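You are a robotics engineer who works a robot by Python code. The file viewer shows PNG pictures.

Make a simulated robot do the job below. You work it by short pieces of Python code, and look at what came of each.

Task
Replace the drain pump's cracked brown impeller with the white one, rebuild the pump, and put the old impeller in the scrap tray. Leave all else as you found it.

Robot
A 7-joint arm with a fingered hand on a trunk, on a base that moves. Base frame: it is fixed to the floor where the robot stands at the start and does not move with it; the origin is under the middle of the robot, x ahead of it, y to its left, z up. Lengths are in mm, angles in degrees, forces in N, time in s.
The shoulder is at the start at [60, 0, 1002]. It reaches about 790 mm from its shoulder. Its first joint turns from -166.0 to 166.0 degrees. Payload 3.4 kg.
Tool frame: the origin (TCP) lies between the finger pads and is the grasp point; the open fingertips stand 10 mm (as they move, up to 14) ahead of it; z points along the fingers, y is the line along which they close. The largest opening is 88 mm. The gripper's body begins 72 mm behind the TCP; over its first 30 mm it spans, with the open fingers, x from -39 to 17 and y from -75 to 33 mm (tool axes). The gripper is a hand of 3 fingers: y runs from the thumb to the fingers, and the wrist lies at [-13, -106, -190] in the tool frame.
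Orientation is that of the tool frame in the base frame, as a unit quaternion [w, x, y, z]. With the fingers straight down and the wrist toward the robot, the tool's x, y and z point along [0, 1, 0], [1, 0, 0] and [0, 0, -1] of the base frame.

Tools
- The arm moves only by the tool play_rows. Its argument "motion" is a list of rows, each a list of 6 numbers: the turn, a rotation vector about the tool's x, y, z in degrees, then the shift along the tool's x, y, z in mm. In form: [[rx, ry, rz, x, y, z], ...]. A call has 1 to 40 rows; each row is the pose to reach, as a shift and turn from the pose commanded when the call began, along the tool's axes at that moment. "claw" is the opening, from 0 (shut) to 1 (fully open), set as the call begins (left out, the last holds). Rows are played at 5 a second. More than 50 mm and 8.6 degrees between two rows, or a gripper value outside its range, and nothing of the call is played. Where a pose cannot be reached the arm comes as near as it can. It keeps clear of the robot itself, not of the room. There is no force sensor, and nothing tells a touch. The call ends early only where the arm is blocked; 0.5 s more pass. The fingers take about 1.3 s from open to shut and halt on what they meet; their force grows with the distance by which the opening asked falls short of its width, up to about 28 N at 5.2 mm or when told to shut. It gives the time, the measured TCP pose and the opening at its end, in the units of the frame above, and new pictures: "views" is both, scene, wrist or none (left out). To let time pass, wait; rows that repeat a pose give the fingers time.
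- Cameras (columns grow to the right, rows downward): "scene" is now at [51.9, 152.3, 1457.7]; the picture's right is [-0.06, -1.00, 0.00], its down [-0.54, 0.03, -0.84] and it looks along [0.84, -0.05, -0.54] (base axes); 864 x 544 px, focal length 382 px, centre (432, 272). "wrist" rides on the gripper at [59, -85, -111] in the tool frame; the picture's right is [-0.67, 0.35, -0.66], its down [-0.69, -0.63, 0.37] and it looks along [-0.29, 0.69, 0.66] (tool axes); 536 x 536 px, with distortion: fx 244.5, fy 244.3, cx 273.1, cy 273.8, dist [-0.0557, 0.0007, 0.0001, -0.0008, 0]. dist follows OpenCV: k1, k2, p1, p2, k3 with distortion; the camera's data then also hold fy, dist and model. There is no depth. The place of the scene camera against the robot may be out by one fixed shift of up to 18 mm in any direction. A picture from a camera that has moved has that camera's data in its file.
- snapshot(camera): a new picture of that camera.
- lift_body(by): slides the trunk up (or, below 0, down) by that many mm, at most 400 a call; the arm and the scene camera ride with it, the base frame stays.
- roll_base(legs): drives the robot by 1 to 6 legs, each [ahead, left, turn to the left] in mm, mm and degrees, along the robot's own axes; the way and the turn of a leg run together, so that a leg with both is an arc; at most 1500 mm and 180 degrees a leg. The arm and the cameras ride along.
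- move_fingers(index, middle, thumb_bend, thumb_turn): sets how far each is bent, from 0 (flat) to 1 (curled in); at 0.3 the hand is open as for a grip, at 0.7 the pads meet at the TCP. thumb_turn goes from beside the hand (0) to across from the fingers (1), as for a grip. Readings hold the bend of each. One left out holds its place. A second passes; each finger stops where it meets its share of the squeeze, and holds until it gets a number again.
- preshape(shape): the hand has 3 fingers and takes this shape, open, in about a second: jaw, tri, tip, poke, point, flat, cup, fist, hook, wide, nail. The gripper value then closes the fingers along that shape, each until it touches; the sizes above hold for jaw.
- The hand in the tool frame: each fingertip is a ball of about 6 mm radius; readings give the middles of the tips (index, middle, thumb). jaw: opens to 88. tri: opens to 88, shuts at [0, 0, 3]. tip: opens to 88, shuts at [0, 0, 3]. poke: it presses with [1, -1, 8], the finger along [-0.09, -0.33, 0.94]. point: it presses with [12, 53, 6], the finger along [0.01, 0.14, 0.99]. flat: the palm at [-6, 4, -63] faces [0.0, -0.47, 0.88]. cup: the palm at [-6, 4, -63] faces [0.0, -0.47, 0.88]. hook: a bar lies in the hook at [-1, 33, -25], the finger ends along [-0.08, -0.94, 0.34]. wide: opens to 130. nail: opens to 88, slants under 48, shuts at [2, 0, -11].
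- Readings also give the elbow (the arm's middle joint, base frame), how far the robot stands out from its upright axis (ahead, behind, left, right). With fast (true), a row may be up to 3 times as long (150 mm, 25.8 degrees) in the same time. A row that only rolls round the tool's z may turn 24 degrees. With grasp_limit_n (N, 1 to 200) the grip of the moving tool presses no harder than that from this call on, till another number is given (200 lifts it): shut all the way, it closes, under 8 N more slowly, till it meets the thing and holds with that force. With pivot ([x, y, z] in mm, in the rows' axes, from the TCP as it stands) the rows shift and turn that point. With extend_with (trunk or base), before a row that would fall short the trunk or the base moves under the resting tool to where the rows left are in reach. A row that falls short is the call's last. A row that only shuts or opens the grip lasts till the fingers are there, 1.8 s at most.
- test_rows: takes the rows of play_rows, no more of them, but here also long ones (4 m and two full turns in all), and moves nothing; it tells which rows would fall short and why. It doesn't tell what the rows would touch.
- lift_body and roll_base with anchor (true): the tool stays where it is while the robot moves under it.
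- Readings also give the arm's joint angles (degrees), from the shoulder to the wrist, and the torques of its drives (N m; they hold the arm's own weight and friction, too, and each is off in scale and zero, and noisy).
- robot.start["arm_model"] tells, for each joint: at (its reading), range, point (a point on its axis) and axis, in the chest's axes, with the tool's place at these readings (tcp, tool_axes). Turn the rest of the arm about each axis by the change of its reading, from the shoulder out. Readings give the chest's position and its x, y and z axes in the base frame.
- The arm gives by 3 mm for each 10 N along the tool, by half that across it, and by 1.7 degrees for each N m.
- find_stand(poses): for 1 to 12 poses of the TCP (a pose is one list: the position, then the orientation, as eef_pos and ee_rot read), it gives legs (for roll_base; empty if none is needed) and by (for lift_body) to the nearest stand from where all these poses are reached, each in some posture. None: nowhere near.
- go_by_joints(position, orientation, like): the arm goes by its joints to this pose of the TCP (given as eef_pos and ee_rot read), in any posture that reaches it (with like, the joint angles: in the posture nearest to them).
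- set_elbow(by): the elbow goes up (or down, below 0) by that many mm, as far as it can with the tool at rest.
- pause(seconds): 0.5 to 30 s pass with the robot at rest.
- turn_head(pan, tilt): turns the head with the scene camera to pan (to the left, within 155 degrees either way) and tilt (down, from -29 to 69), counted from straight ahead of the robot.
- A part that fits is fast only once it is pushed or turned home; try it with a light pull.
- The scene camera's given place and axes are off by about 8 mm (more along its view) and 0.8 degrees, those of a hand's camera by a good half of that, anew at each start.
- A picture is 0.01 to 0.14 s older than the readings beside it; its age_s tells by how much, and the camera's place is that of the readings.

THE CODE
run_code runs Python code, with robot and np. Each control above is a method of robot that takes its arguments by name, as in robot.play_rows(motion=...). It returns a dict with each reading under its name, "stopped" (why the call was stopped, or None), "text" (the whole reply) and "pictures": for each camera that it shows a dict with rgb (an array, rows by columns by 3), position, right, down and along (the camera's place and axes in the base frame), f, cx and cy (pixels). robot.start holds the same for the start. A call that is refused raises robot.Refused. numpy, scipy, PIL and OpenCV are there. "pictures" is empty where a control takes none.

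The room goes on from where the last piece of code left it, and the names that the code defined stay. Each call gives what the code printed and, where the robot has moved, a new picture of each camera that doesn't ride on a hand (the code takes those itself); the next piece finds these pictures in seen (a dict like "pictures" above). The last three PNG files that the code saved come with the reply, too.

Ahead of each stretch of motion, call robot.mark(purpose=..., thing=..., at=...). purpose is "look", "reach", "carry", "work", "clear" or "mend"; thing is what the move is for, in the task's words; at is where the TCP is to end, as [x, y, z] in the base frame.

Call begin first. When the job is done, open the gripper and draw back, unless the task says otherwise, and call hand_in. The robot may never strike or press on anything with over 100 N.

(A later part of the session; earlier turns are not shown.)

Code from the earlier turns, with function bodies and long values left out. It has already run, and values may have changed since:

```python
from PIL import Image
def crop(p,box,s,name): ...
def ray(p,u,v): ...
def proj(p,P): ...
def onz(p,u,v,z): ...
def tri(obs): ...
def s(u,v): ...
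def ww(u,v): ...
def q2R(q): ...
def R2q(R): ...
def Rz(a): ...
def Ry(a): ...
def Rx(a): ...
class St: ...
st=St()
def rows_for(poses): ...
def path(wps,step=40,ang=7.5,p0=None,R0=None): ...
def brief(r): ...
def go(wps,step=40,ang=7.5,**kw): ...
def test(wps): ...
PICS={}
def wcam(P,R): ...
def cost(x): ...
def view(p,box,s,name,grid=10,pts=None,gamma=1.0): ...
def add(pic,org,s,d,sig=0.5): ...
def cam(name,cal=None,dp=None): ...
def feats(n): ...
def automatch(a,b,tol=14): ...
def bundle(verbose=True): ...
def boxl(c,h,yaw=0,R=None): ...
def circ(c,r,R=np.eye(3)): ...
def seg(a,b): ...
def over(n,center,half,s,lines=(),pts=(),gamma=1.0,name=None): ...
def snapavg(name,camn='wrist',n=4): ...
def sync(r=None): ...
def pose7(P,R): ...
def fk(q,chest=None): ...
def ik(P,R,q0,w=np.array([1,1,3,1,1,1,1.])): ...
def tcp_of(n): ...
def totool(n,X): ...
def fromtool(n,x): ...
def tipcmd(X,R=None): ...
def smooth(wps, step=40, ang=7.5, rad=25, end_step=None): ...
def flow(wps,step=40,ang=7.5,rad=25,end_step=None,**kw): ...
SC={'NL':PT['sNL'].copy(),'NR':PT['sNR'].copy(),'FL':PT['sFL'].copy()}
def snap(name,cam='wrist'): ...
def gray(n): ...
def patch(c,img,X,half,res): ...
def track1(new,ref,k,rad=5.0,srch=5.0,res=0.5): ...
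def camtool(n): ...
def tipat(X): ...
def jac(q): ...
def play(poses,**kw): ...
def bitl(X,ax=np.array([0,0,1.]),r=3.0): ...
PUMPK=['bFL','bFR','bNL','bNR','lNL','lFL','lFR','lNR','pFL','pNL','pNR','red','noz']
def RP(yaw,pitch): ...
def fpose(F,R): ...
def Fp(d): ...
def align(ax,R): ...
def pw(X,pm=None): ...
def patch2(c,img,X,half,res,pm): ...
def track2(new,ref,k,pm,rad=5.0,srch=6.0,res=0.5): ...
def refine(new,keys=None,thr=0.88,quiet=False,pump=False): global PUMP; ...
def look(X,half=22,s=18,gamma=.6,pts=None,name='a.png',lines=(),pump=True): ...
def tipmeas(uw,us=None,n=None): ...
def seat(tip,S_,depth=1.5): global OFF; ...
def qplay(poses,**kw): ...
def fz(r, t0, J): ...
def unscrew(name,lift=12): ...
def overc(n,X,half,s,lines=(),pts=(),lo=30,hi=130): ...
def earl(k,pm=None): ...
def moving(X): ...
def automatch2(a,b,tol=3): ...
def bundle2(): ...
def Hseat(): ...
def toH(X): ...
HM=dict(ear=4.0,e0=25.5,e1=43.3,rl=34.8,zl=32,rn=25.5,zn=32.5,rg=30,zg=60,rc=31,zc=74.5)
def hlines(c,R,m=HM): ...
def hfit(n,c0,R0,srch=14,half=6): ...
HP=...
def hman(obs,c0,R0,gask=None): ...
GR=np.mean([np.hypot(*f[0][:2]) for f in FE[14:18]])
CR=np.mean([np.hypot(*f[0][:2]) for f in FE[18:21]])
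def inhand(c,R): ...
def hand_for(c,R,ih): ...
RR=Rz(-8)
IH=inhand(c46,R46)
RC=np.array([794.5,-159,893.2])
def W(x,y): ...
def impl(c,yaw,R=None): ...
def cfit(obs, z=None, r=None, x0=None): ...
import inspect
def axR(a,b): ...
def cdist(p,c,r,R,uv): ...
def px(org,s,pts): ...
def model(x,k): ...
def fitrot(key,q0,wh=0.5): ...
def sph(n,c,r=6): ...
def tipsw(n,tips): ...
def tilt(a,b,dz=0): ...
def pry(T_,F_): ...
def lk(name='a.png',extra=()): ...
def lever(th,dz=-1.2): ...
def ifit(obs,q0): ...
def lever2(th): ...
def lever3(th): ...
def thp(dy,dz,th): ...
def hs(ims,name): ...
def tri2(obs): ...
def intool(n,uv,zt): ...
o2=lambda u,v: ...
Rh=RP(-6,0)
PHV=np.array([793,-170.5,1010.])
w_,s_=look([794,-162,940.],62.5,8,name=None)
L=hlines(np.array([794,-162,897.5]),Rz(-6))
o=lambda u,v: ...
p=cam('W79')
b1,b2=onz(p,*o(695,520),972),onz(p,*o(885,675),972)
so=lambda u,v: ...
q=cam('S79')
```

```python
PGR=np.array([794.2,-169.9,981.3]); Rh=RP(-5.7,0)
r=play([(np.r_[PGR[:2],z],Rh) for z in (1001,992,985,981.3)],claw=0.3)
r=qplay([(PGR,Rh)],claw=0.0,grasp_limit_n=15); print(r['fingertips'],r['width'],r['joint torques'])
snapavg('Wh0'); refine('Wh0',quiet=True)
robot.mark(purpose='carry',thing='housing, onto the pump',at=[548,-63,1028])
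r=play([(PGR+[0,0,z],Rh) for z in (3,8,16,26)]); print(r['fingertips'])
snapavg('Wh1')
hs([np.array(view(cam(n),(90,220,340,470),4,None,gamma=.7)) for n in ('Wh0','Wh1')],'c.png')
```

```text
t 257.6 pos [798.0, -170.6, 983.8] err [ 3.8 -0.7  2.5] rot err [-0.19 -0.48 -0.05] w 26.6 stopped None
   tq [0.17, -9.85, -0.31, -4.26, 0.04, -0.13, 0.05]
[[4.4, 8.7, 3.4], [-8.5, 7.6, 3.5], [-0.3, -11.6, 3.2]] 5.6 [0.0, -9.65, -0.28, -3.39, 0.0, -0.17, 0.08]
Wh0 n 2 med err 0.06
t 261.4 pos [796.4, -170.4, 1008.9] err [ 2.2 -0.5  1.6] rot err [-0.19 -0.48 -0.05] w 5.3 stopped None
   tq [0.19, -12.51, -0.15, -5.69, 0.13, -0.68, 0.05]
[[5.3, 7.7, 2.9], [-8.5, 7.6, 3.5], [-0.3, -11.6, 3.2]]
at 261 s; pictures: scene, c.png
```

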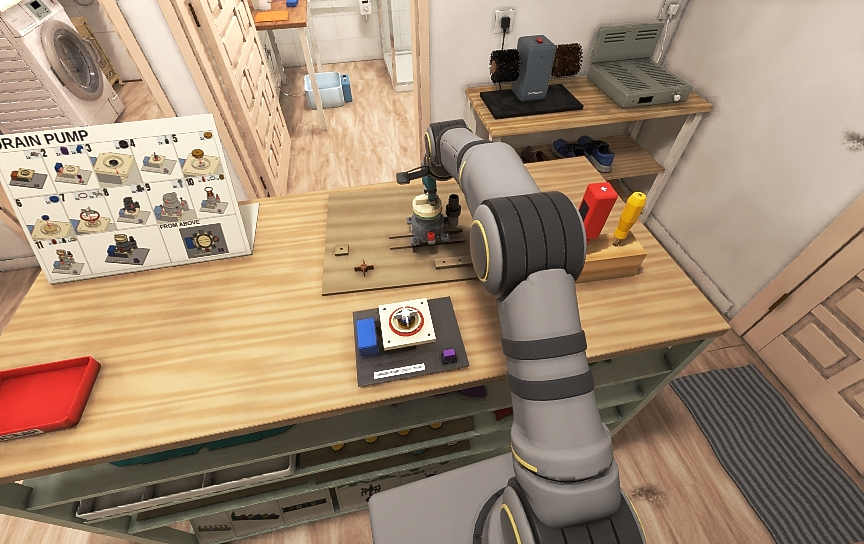

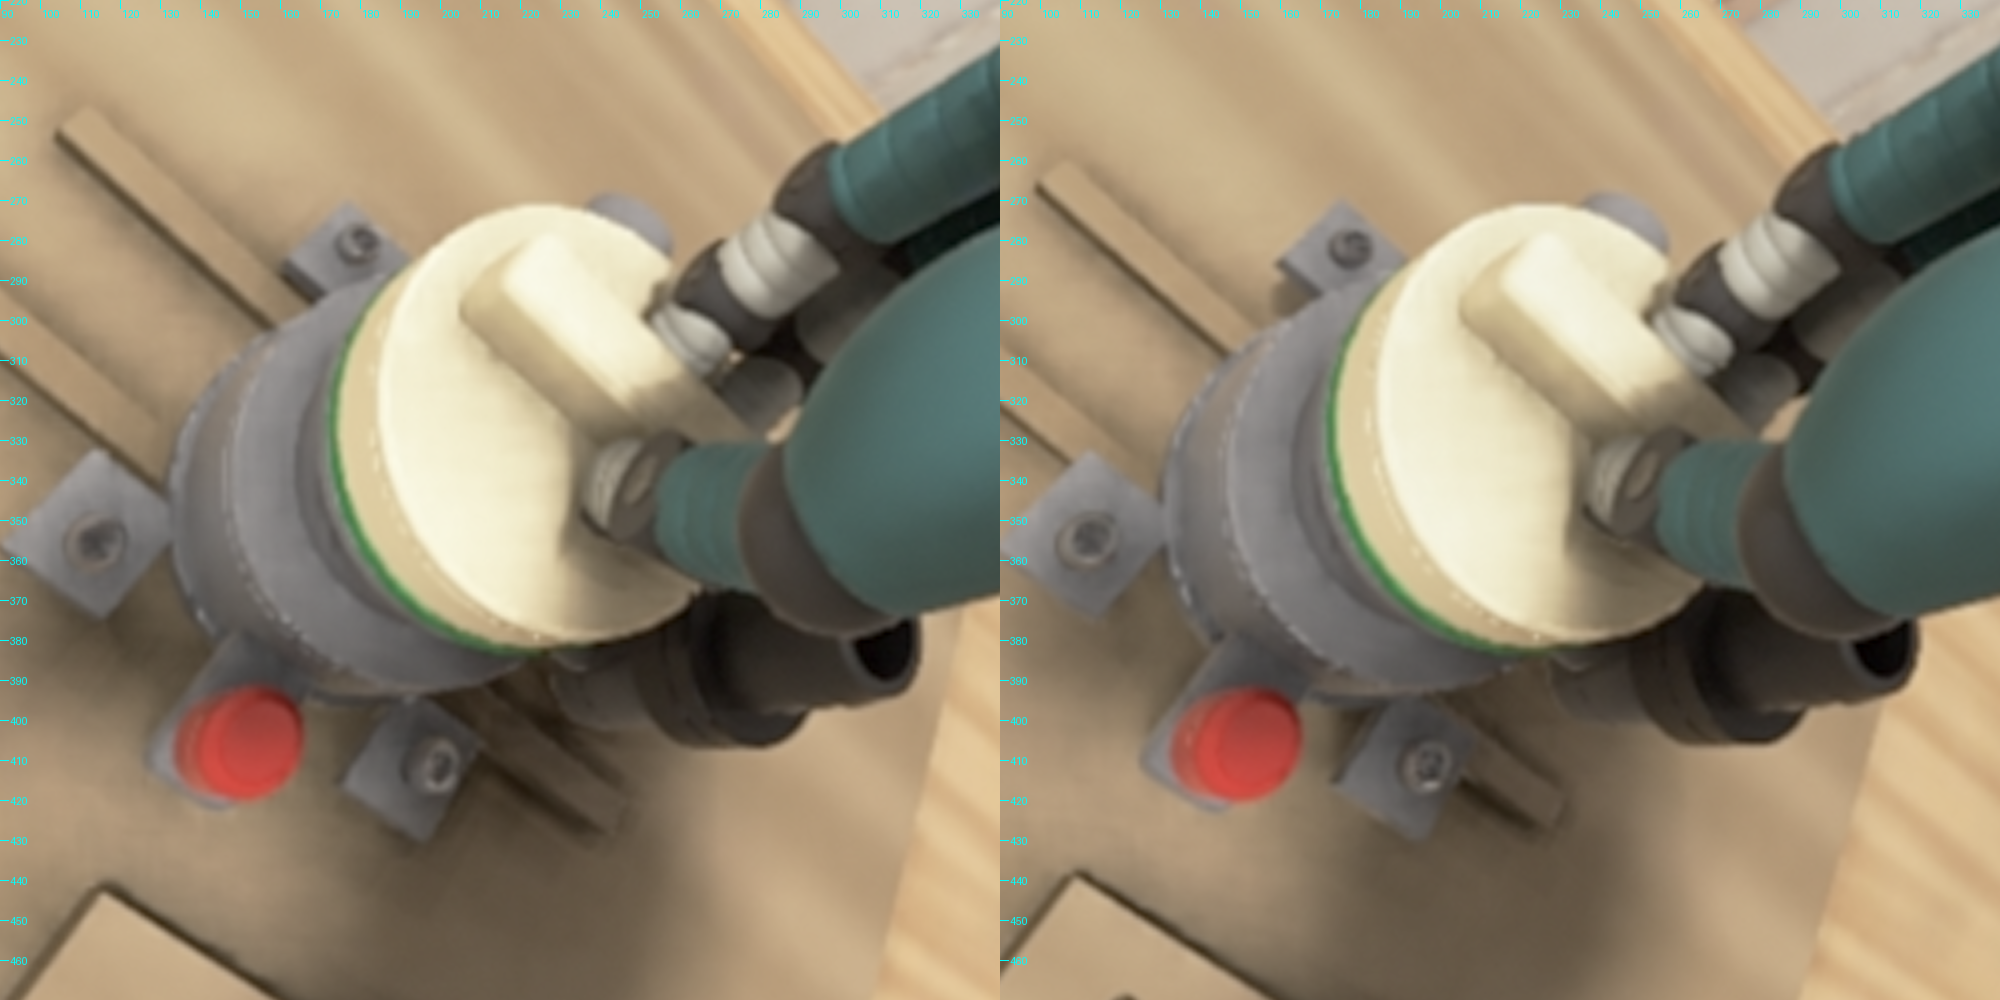

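```python
Rh2=RP(-4.1,0); PS1=np.array([548.7,-64.6,1062.])
r=flow([(PGR+[-10,4,55],Rh),(np.array([680,-120,1078.]),RP(-5,0)),(np.array([562,-70,1076.]),Rh2),(PS1,Rh2)],step=24,rad=25,end_step=6)
PUMPK_all=dict(PUMPK) if isinstance(PUMPK,dict) else list(PUMPK); print(PUMPK)
w_,s_=look([548,-56,975.],62.5,8,name=None)
cH=np.array([548.2,-55.4,977.]); L=hlines(cH,Hseat()[1])
over(w_,[548,-56,990.],(115,105),6.5,L,gamma=.7,name='a.png')
over(s_,[548,-56,990.],(55,55),12,L,gamma=.7,name='b.png')
```

```text
t 265.0 pos [550.4, -63.7, 1062.1] err [1.7 0.9 0.1] rot err [-0.09 -0.24 -0.03] w 5.2 stopped None
   tq [0.03, -3.73, -0.55, -5.51, 0.0, -0.52, 0.05]
['bFL', 'bFR', 'bNL', 'bNR', 'lNL', 'lFL', 'lFR', 'lNR', 'pFL', 'pNL', 'red', 'noz']
S80 n 10 med err 0.12
PUMP [-1.6   0.99 -0.9 ]
W80 n 13 med err 0.37
tool by cam [ 549.03  -64.92 1061.02] cmd [ 548.7  -64.6 1062. ] diff [ 0.33 -0.32 -0.98]
W80 org (np.float64(121.5), np.float64(280.5)) s 8
S80 org (np.float64(342.5), np.float64(248.5)) s 8
torques [0.03, -3.73, -0.55, -5.51, 0.0, -0.52, 0.05] tips [[5.3, 7.7, 2.9], [-10.6, 7.9, 3.7], [-0.3, -11.6, 3.2]]
W80 org (np.float64(77.0), np.float64(235.0)) s 6.5
S80 org (np.float64(350.0), np.float64(251.0)) s 12
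at 265 s; pictures: scene, a.png, b.png
```

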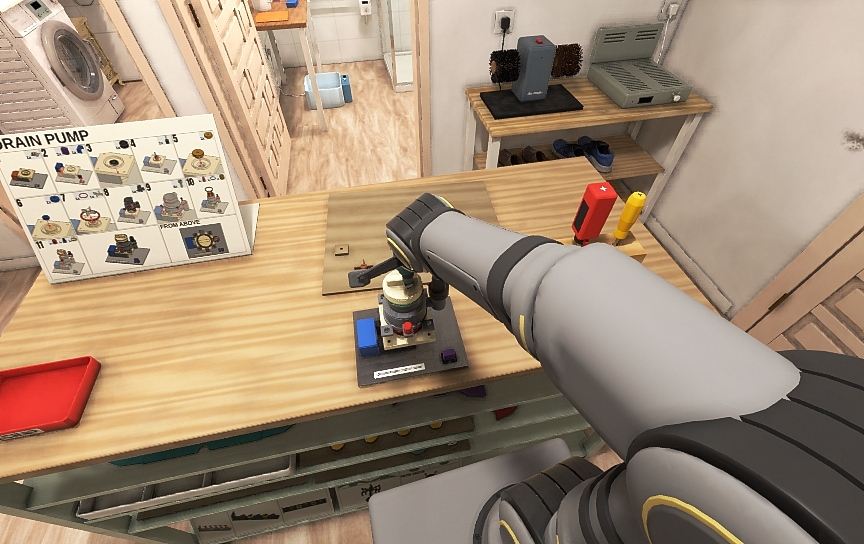

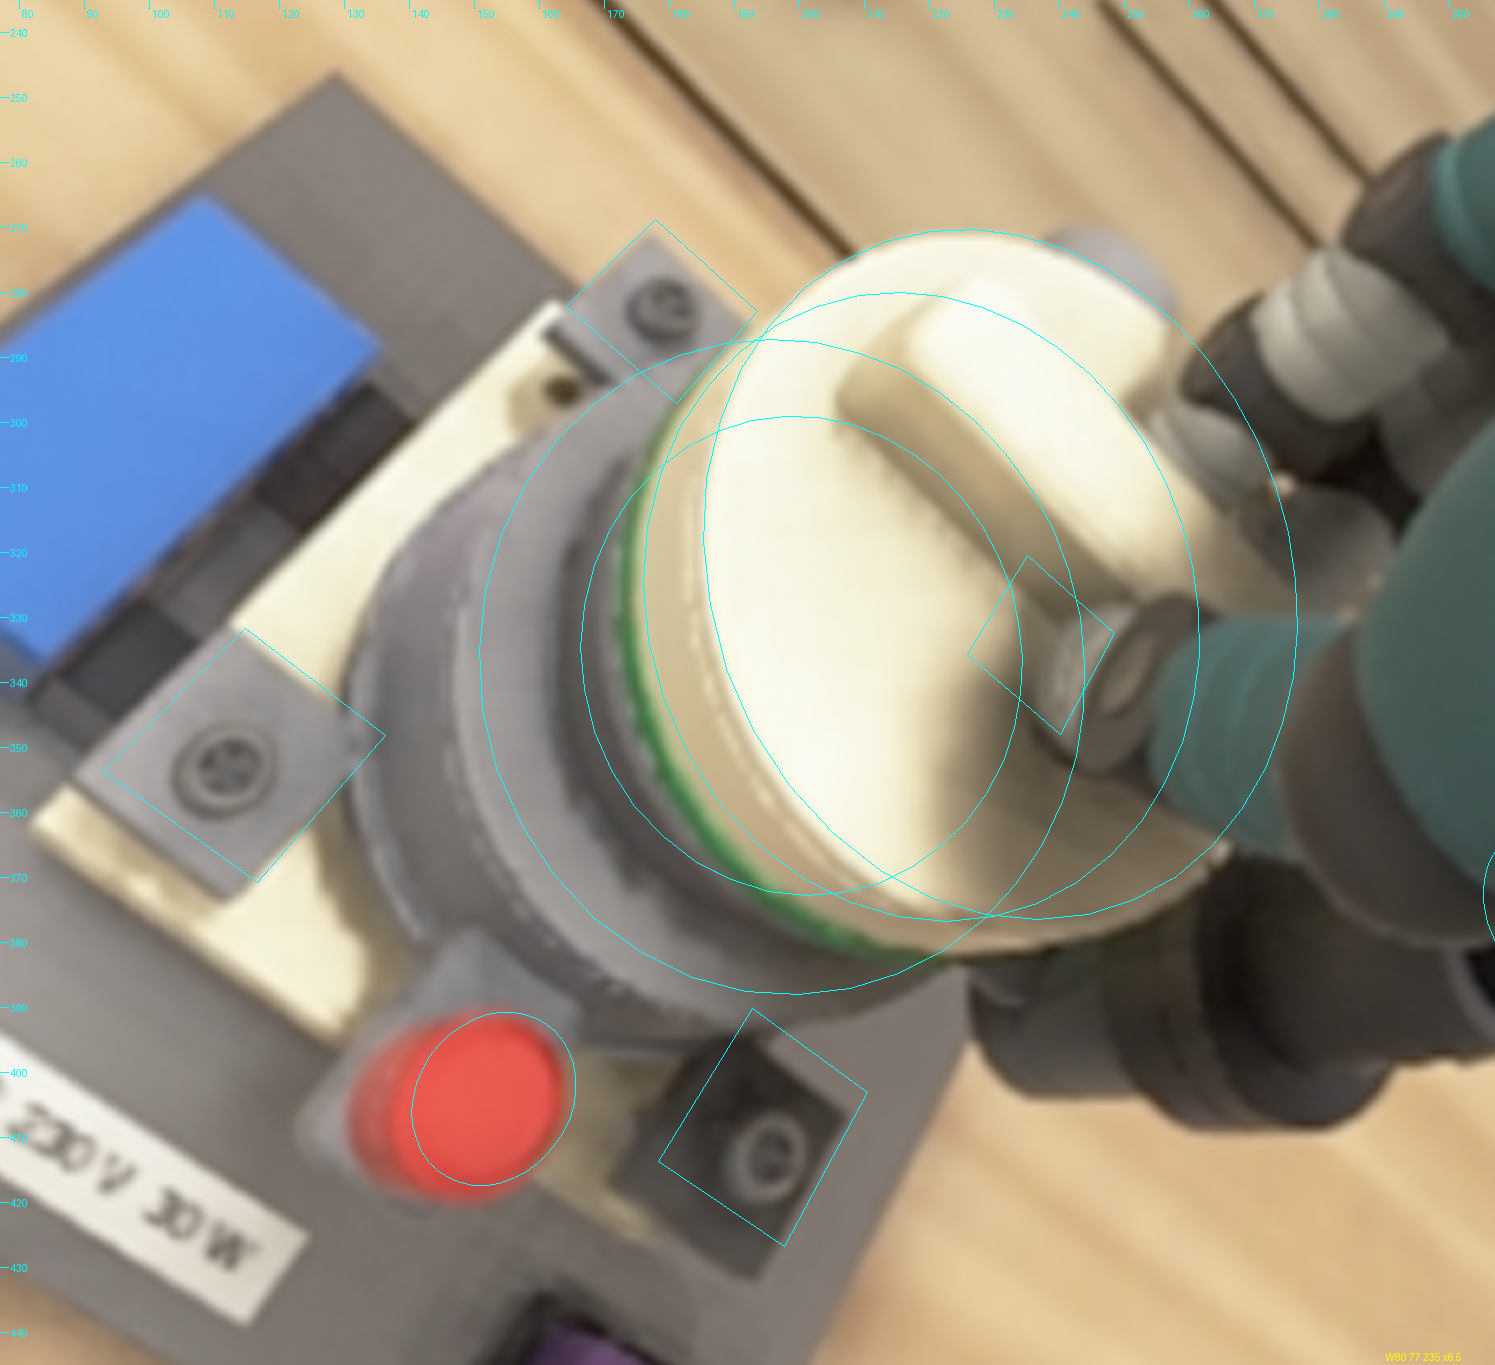

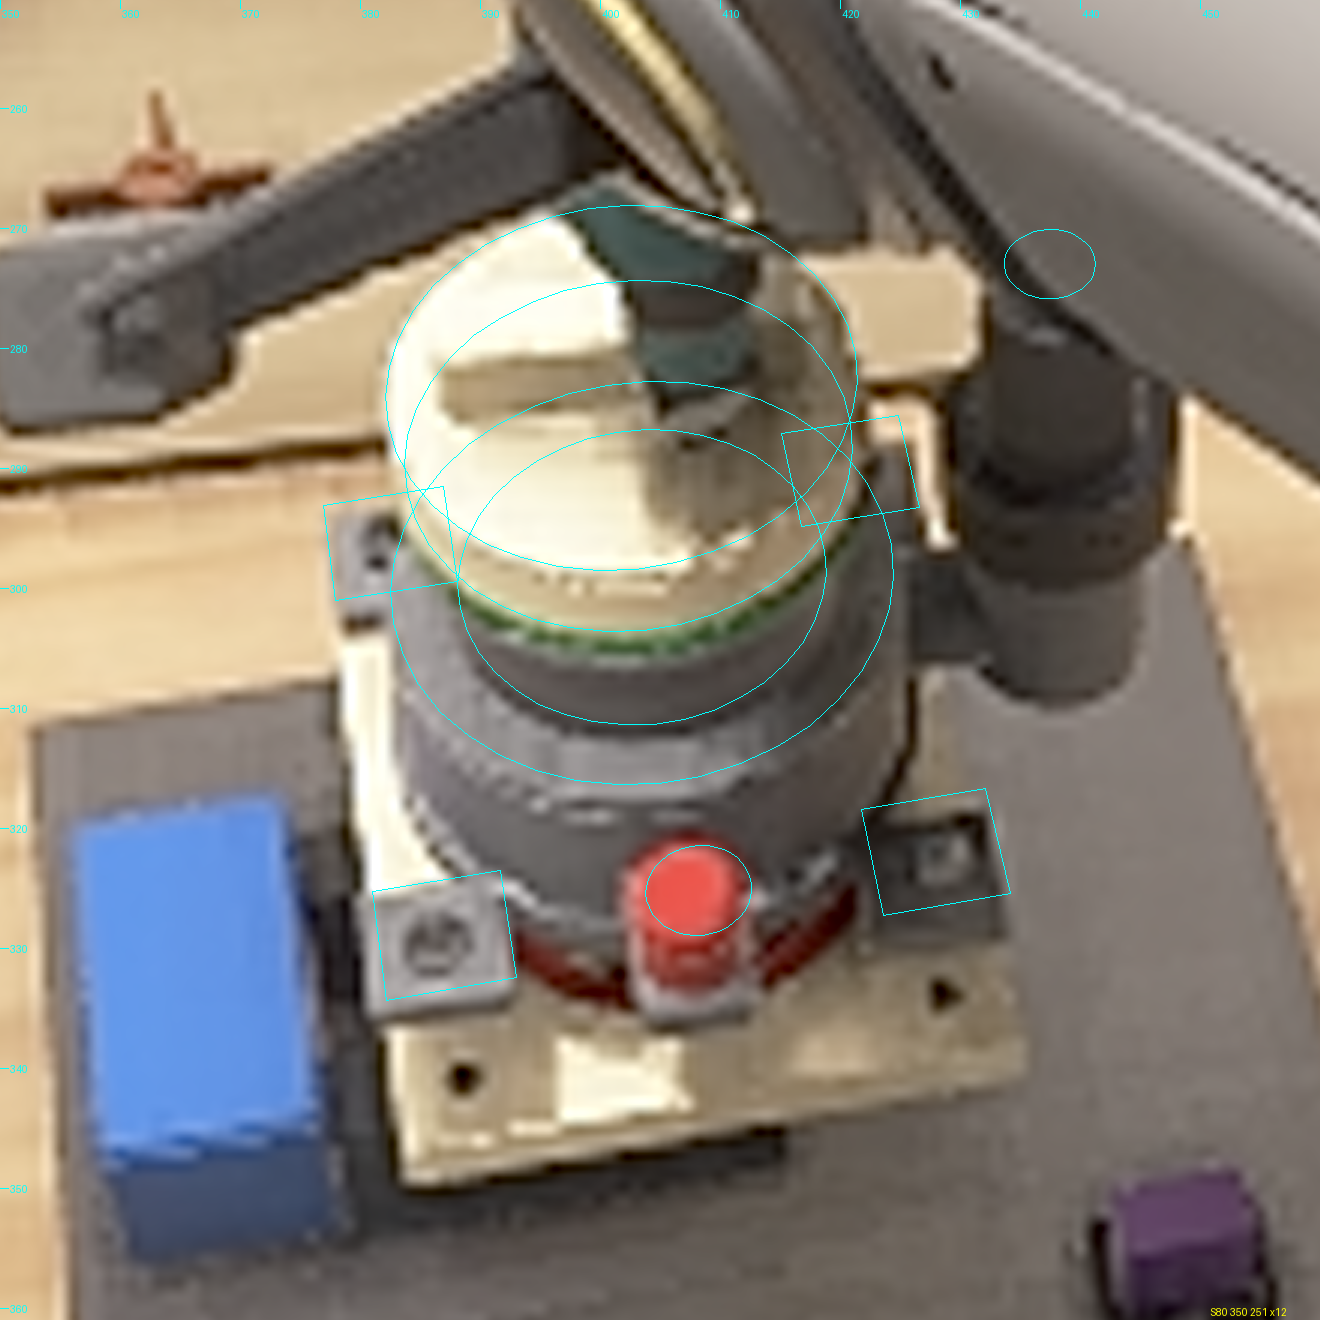

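```python
PUMPK[:]=[k for k in PUMPK if k not in ('red','noz')]
refine('S80',pump=True); refine('W80'); print(camtool('W80')[0])
HP['FLa']=[43.4,43.4,4]
obs=[('W80',(77,235),6.5,{'NLa':(75,778),'NLb':(232,628),'NLc':(225,903),'NRc':(633,1188),'NRa':(760,1280),'NRb':(850,1115),'FLb':(555,322),'FLa':(648,235),'plug':(480,1100),'c1':(697,560),'c2':(715,700),'c3':(790,830),'c4':(950,232),'c5':(830,275),'c6':(1080,250),'g1':(618,600),'g2':(650,760),'g3':(760,905),'g4':(880,958)}),
('S80',(350,251),12,{'NLa':(372,1008),'NLb':(358,905),'NLc':(512,990),'NRc':(880,925),'NRa':(1005,912),'NRb':(985,808),'plug':(685,885),'FLb':(338,612)})]
c,R_=hman(obs,cH,Hseat()[1]); L=hlines(c,R_); print(GR,CR)
def crops(n,c,R_,keys,half,s,gamma=.6,extra=()):
    return [over(n,c+R_@np.array(k),half,s,hlines(c,R_)+list(extra),gamma=gamma) for k in keys]
ims=crops('W80',c,R_,[(-34,34,4),(-34,-34,4),(34,34,4)],28,11); ims2=crops('S80',c,R_,[(-34,34,4),(-34,-34,4),(34,34,4)],11,28)
Image.fromarray(np.vstack([np.hstack(ims),np.hstack(ims2)])).save('c.png')
```

```text
S80 d [-0.02  0.04  0.34 -0.03 -0.05  0.01  0.02 -0.05  0.  ] {'hole': 0.1, 'kNR': 0.1, 'bFL': 0.1, 'bFR': 0.3, 'bNR': 1.0, 'lNL': 0.4, 'lFL': 0.2, 'lFR': 0.1, 'lNR': 0.2, 'pFL': 0.1}
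PUMP [-1.58  0.93 -0.89]
W80 d [-0.59 -0.69 -0.14 -0.    0.06  0.25  0.    0.   -0.  ] {'hole': 0.3, 'kNL': 0.6, 'kFL': 0.4, 'kNR': 0.2, 'bFL': 0.4, 'bFR': 0.3, 'bNL': 2.4, 'bNR': 0.7, 'lNL': 0.3, 'lFL': 0.1, 'lFR': 0.6, 'lNR': 0.3, 'pFL': 0.4}
[ 549.04  -64.97 1061.01]
centre [545.26 -54.82 978.07] rel seat [-3.27  0.81 33.57] rot rel seat [-0.7   0.64 -1.34] res [-0.2 -0.  -1.2  0.7  0.7 -1.1 -0.1 -0.   0.5 -0.1  0.4  0.6  0.2 -0.7  0.3 -0.7 -1.   1.  -0.4  0.7  1.3  1.  -0.2  2.8 -0.3  0.4  1.3  1.6  0.5
  0.4  0.9 -0.6 -0.4  0.  -0.5  0.9  0.2 -0.  -0.1 -0.5  0.   1.  -0.1 -0.1]
30.451539588152038 29.95221590128917
W80 org (np.float64(85.0), np.float64(324.0)) s 11
W80 org (np.float64(164.0), np.float64(383.0)) s 11
W80 org (np.float64(150.0), np.float64(257.0)) s 11
S80 org (np.float64(376.0), np.float64(319.0)) s 28
S80 org (np.float64(416.0), np.float64(312.0)) s 28
S80 org (np.float64(372.0), np.float64(286.0)) s 28
at 265 s; pictures: c.png
```

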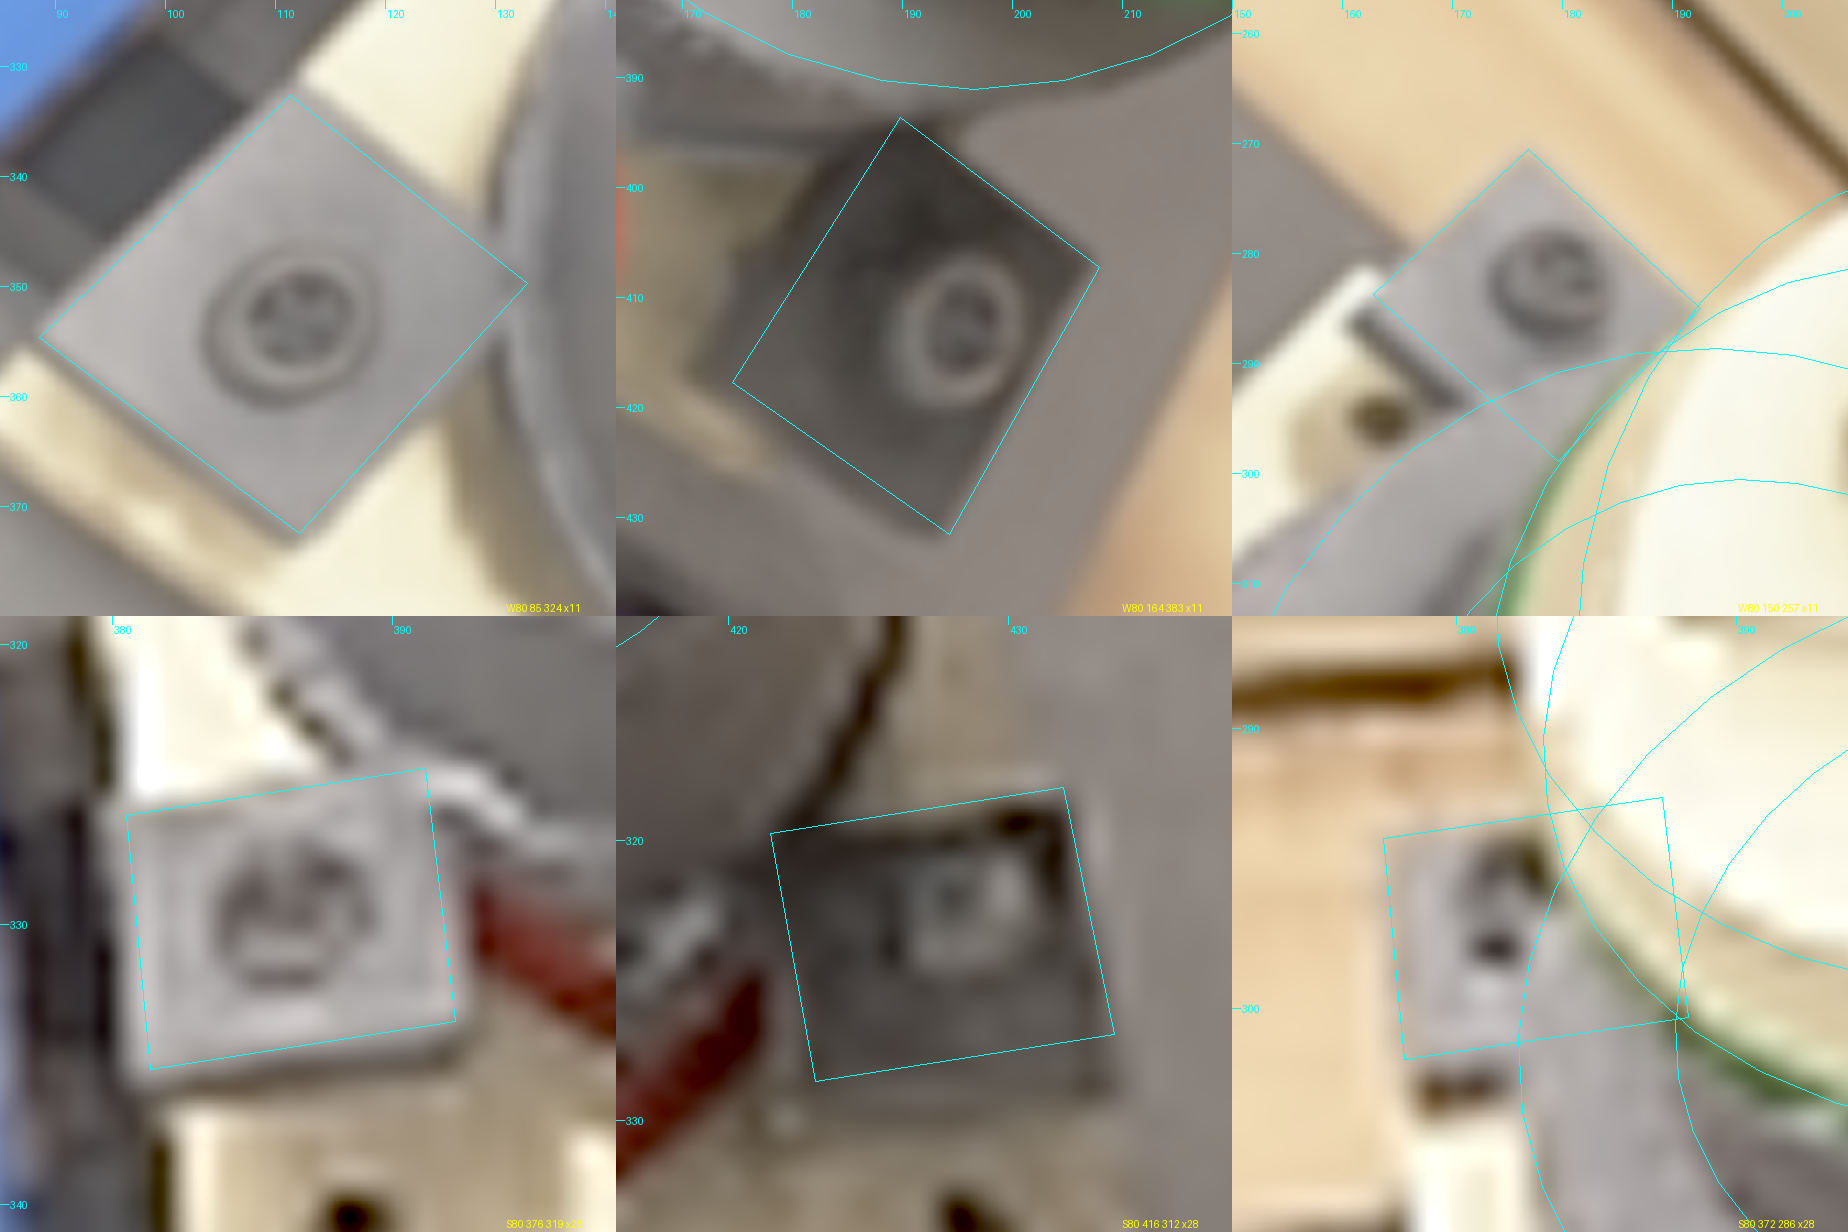

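```python
ih=inhand(c,R_); cs,Rs=Hseat()
def hp(h,ih,d=(0,0),dyaw=0): return hand_for(cs+[d[0],d[1],h],Rz(dyaw)@Rs,ih)
r=play([hp(h,ih,(-0.4,0)) for h in (33,29,23,17,13,11)])
w_,s_=look([548,-56,975.],62.5,8,name=None)
c1,R1=cs+[0,0,11],Rs
holes=[pw(SC[k])*[1,1,0]+[0,0,944.5] for k in SC]; print(SC,holes)
HL=sum([circ(h,2.2) for h in holes],[])
ims=crops(w_,c1,R1,[(-34,34,2),(-34,-34,2),(34,34,2)],28,11,extra=HL); ims2=crops(s_,c1,R1,[(-34,34,0),(-34,-34,0),(34,34,0)],11,28,extra=HL)
Image.fromarray(np.vstack([np.hstack(ims),np.hstack(ims2)])).save('c.png')
over(w_,[548,-56,970.],(115,105),5.5,hlines(c1,R1),gamma=.7,name='a.png')
```

```text
t 266.9 pos [552.8, -67.1, 1038.2] err [ 1.93 -0.74 -1.14] rot err [-0.08 -0.03  0.16] w 5.2 stopped None
   tq [-0.38, -4.34, -0.51, -5.7, 0.04, -0.47, 0.1]
S81 n 11 med err 0.1
PUMP [-1.5   0.99 -0.94]
W81 n 13 med err 0.41
tool by cam [ 552.23  -67.41 1037.99] cmd [ 550.87  -66.36 1039.34] diff [ 1.36 -1.05 -1.36]
W81 org (np.float64(129.5), np.float64(278.5)) s 8
S81 org (np.float64(342.5), np.float64(248.5)) s 8
torques [-0.38, -4.34, -0.51, -5.7, 0.04, -0.47, 0.1] tips [[4.1, 8.1, 2.7], [-10.6, 7.9, 3.7], [-0.3, -11.6, 3.2]]
{'NL': array([517.34, -19.52, 951.86]), 'NR': array([513.15, -89.36, 951.53]), 'FL': array([587.07, -23.77, 951.13]), 'FR': array([582.88, -93.6 , 950.81])} [array([516.45, -18.  , 944.5 ]), array([511.12, -87.77, 944.5 ]), array([586.1 , -23.39, 944.5 ]), array([580.77, -93.15, 944.5 ])]
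W81 org (np.float64(83.0), np.float64(324.0)) s 11
W81 org (np.float64(162.0), np.float64(384.0)) s 11
W81 org (np.float64(149.0), np.float64(258.0)) s 11
S81 org (np.float64(378.0), np.float64(326.0)) s 28
S81 org (np.float64(417.0), np.float64(319.0)) s 28
S81 org (np.float64(373.0), np.float64(294.0)) s 28
W81 org (np.float64(74.0), np.float64(237.0)) s 5.5
at 267 s; pictures: scene, c.png, a.png
```

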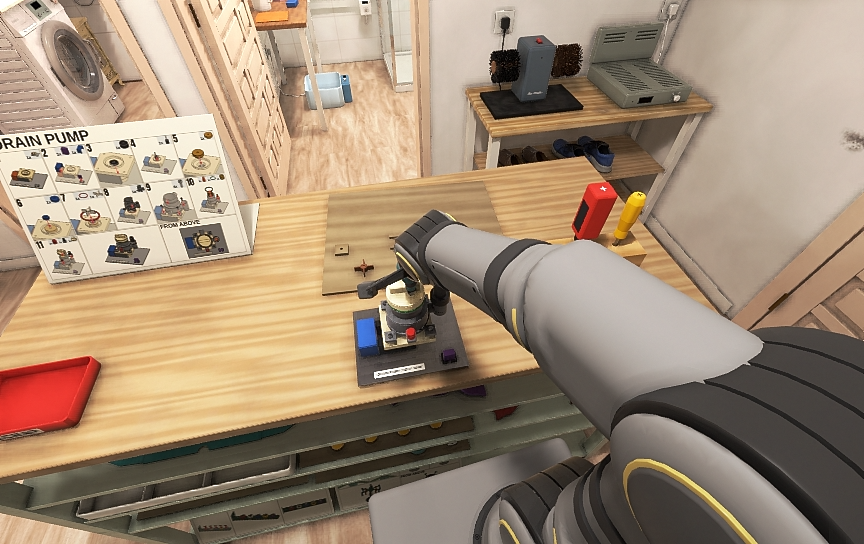

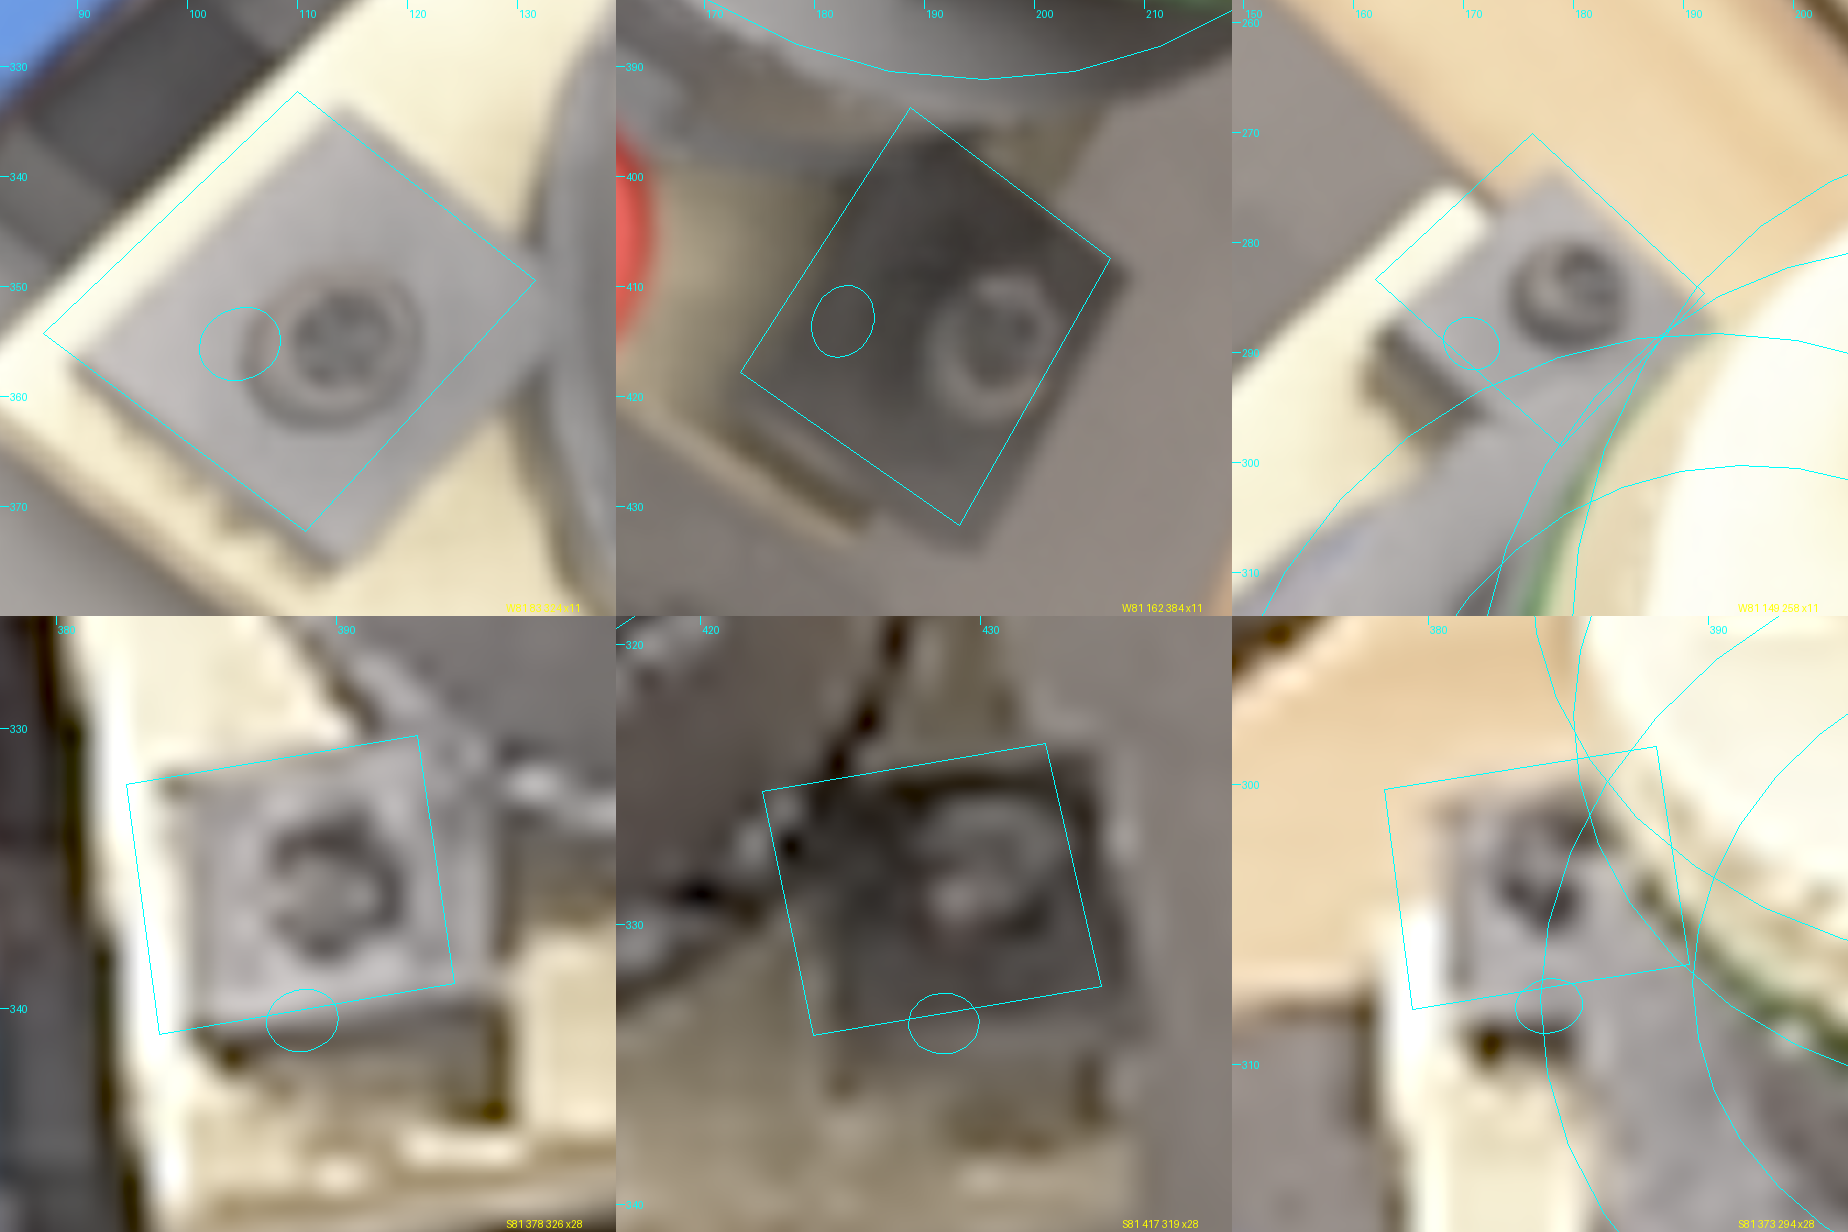

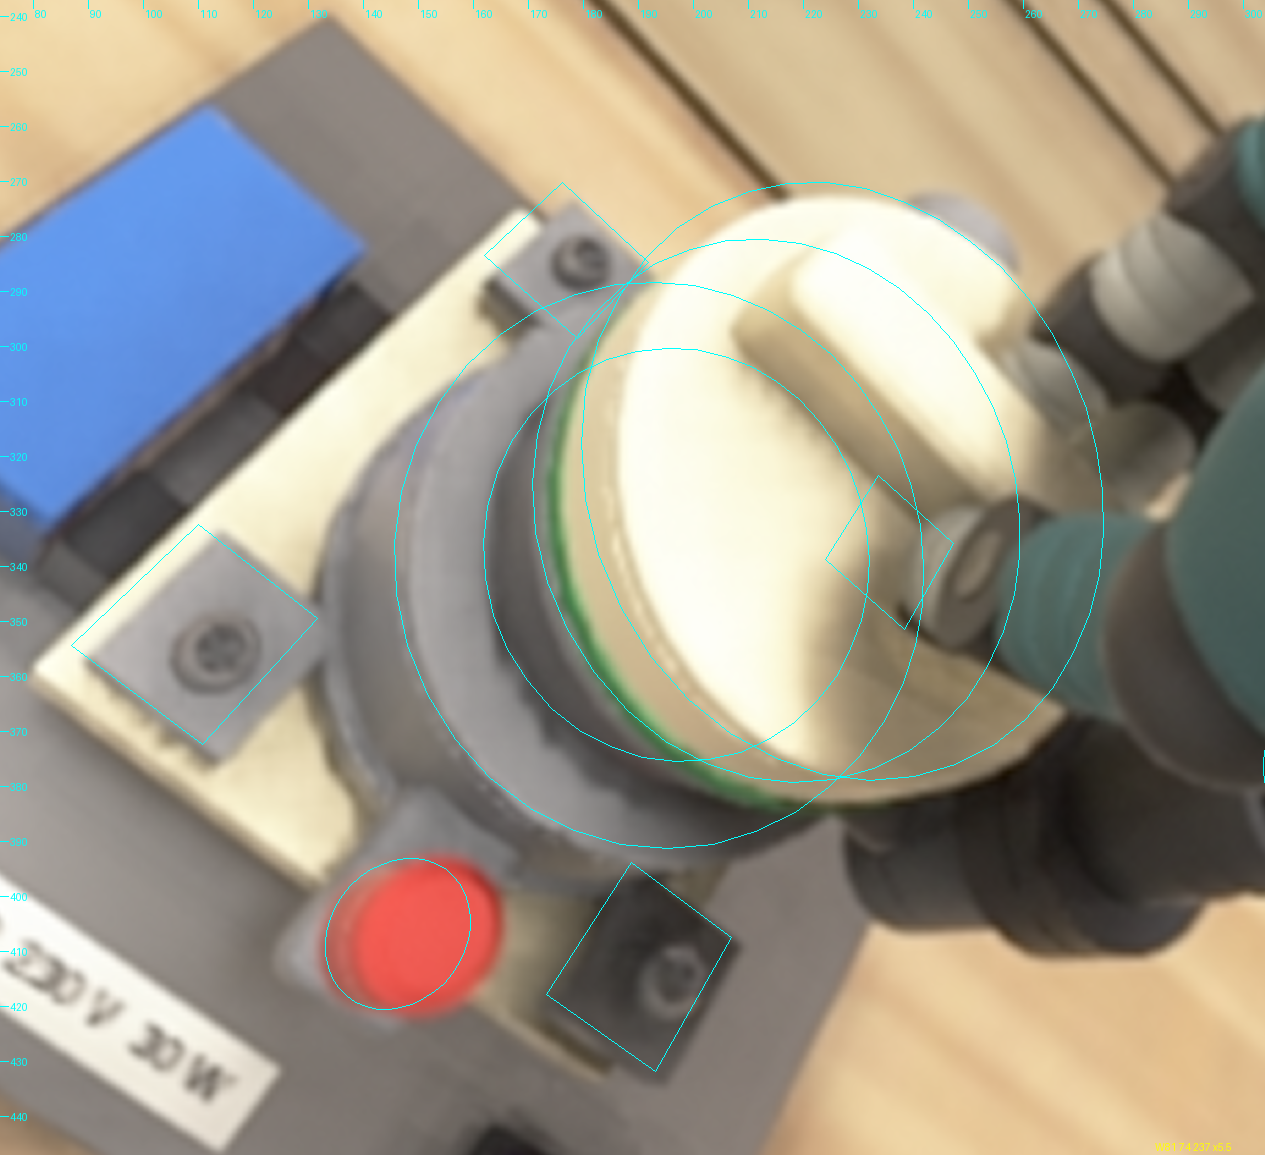

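```python
obs=[('W81',(83,324),11,{'NLa':(78,362),'NLb':(338,103),'NLc':(337,565)}),('W81',(162,384),11,{'NRa':(364,550),'NRb':(514,275),'NRc':(141,405)}),('W81',(149,258),11,{'FLa':(324,172),'FLb':(163,320)}),
('W81',(74,237),5.5,{'plug':(428,938),'c1':(620,460),'c2':(640,600),'c3':(720,720),'c4':(830,195),'c5':(700,250),'c6':(980,235),'g1':(548,500),'g2':(580,650),'g3':(680,770),'g4':(790,812)}),
('S81',(378,326),28,{'NLa':(200,414),'NLb':(172,168),'NLc':(495,385)}),('S81',(417,319),28,{'NRa':(524,379),'NRb':(474,139),'NRc':(229,424)}),('S81',(373,294),28,{'FLb':(223,404),'FLa':(203,189)})]
c,R_=hman(obs,c1,Rs)
# screw heads (top centres), in the housing's frame
for k,n,uv in [('NL','W81',(83+345/11,324+338/11)),('NR','W81',(162+(1000-616)/11,384+340/11)),('FL','W81',(149+(1580-1232)/11,258+277/11))]:
    P_=onz(cam(n),*uv,c[2]+7); print(k,(R_.T@(P_-c)).round(2),'world',P_.round(2))
print('holes in seat frame',[(Rs.T@(h-cs)).round(2) for h in holes], Hseat()[0])
```

```text
centre [548.13 -58.33 954.36] rel seat [-0.48 -2.75  9.86] rot rel seat [-0.12  0.49 -0.36] res [-0.1 -0.  -0.6  1.3  0.1 -0.3 -0.   0.4  0.2  0.8  0.3 -0.6 -0.1 -0.5  0.2 -0.6 -0.6  0.  -0.8  0.2  0.7  1.8  0.4  3.9 -0.2  0.2  0.9  1.2 -0.1
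  0.3 -0.2 -0.1  0.2 -0.9  0.2 -0.1 -0.1 -0.4  0.3  0.1  0.2 -0.2 -0.2 -0.6]
NL [-34.78  33.85   6.81] world [516.36 -21.67 961.36]
NR [-33.43 -36.06   6.62] world [511.87 -91.46 961.36]
FL [35.71 36.16  7.4 ] world [586.79 -25.26 961.36]
holes in seat frame [array([-34.85,  35.07,   0.  ]), array([-34.85, -34.89,   0.  ]), array([35.  , 35.01,  0.  ]), array([ 35.01, -34.95,   0.  ])] [548.61 -55.58 944.5 ]
at 267 s; pictures: none, as the robot has not moved
```

```python
cs,Rs=Hseat(); Rkeep=Rz(0.4)@Ry(-0.3)@R_; ih=inhand(c,R_)
def hp(h,d=(0,0)): return hand_for(cs+[d[0],d[1],h],Rkeep,ih)
tb=np.array(st.last['joint torques'])
r=play([hp(9.6,(-0.2,-1.0)),hp(9,(-0.1,0.1)),hp(7.5,(-0.1,0.1)),hp(5.5,(-0.1,0.1))]); J=jac(r['joint angles']); print('fz',fz(r,tb,J))
w_,s_=look([548,-56,975.],62.5,8,name=None)
def earview(w_,s_,c1,R1,name='c.png'):
    ims=crops(w_,c1,R1,[(-34,34,2),(-34,-34,2),(34,34,2)],28,11,extra=HL); ims2=crops(s_,c1,R1,[(-34,34,0),(-34,-34,0),(34,34,0)],11,28,extra=HL)
    Image.fromarray(np.vstack([np.hstack(ims),np.hstack(ims2)])).save(name)
cs,Rs=Hseat(); earview(w_,s_,cs+[0,0,5.5],Rs)
```

```text
t 268.5 pos [552.2, -63.4, 1034.7] err [ 1.34  0.1  -0.29] rot err [-0.17 -0.29 -0.24] w 4.8 stopped None
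   tq [0.54, -4.1, -0.24, -5.45, -0.09, -0.75, 0.15]
fz 0.1223284015871592
S82 n 12 med err 0.21
PUMP [-1.39  1.08 -0.91]
W82 n 12 med err 0.47
tool by cam [ 552.35  -63.87 1033.75] cmd [ 550.86  -63.5  1034.99] diff [ 1.48 -0.37 -1.24]
W82 org (np.float64(135.5), np.float64(280.5)) s 8
S82 org (np.float64(342.5), np.float64(248.5)) s 8
torques [0.54, -4.1, -0.24, -5.45, -0.09, -0.75, 0.15] tips [[2.1, 8.0, 3.5], [-10.6, 7.9, 3.7], [-0.5, -11.0, 3.2]]
W82 org (np.float64(86.0), np.float64(328.0)) s 11
W82 org (np.float64(164.0), np.float64(387.0)) s 11
W82 org (np.float64(151.0), np.float64(261.0)) s 11
S82 org (np.float64(378.0), np.float64(327.0)) s 28
S82 org (np.float64(417.0), np.float64(321.0)) s 28
S82 org (np.float64(374.0), np.float64(295.0)) s 28
at 269 s; pictures: scene, c.png
```

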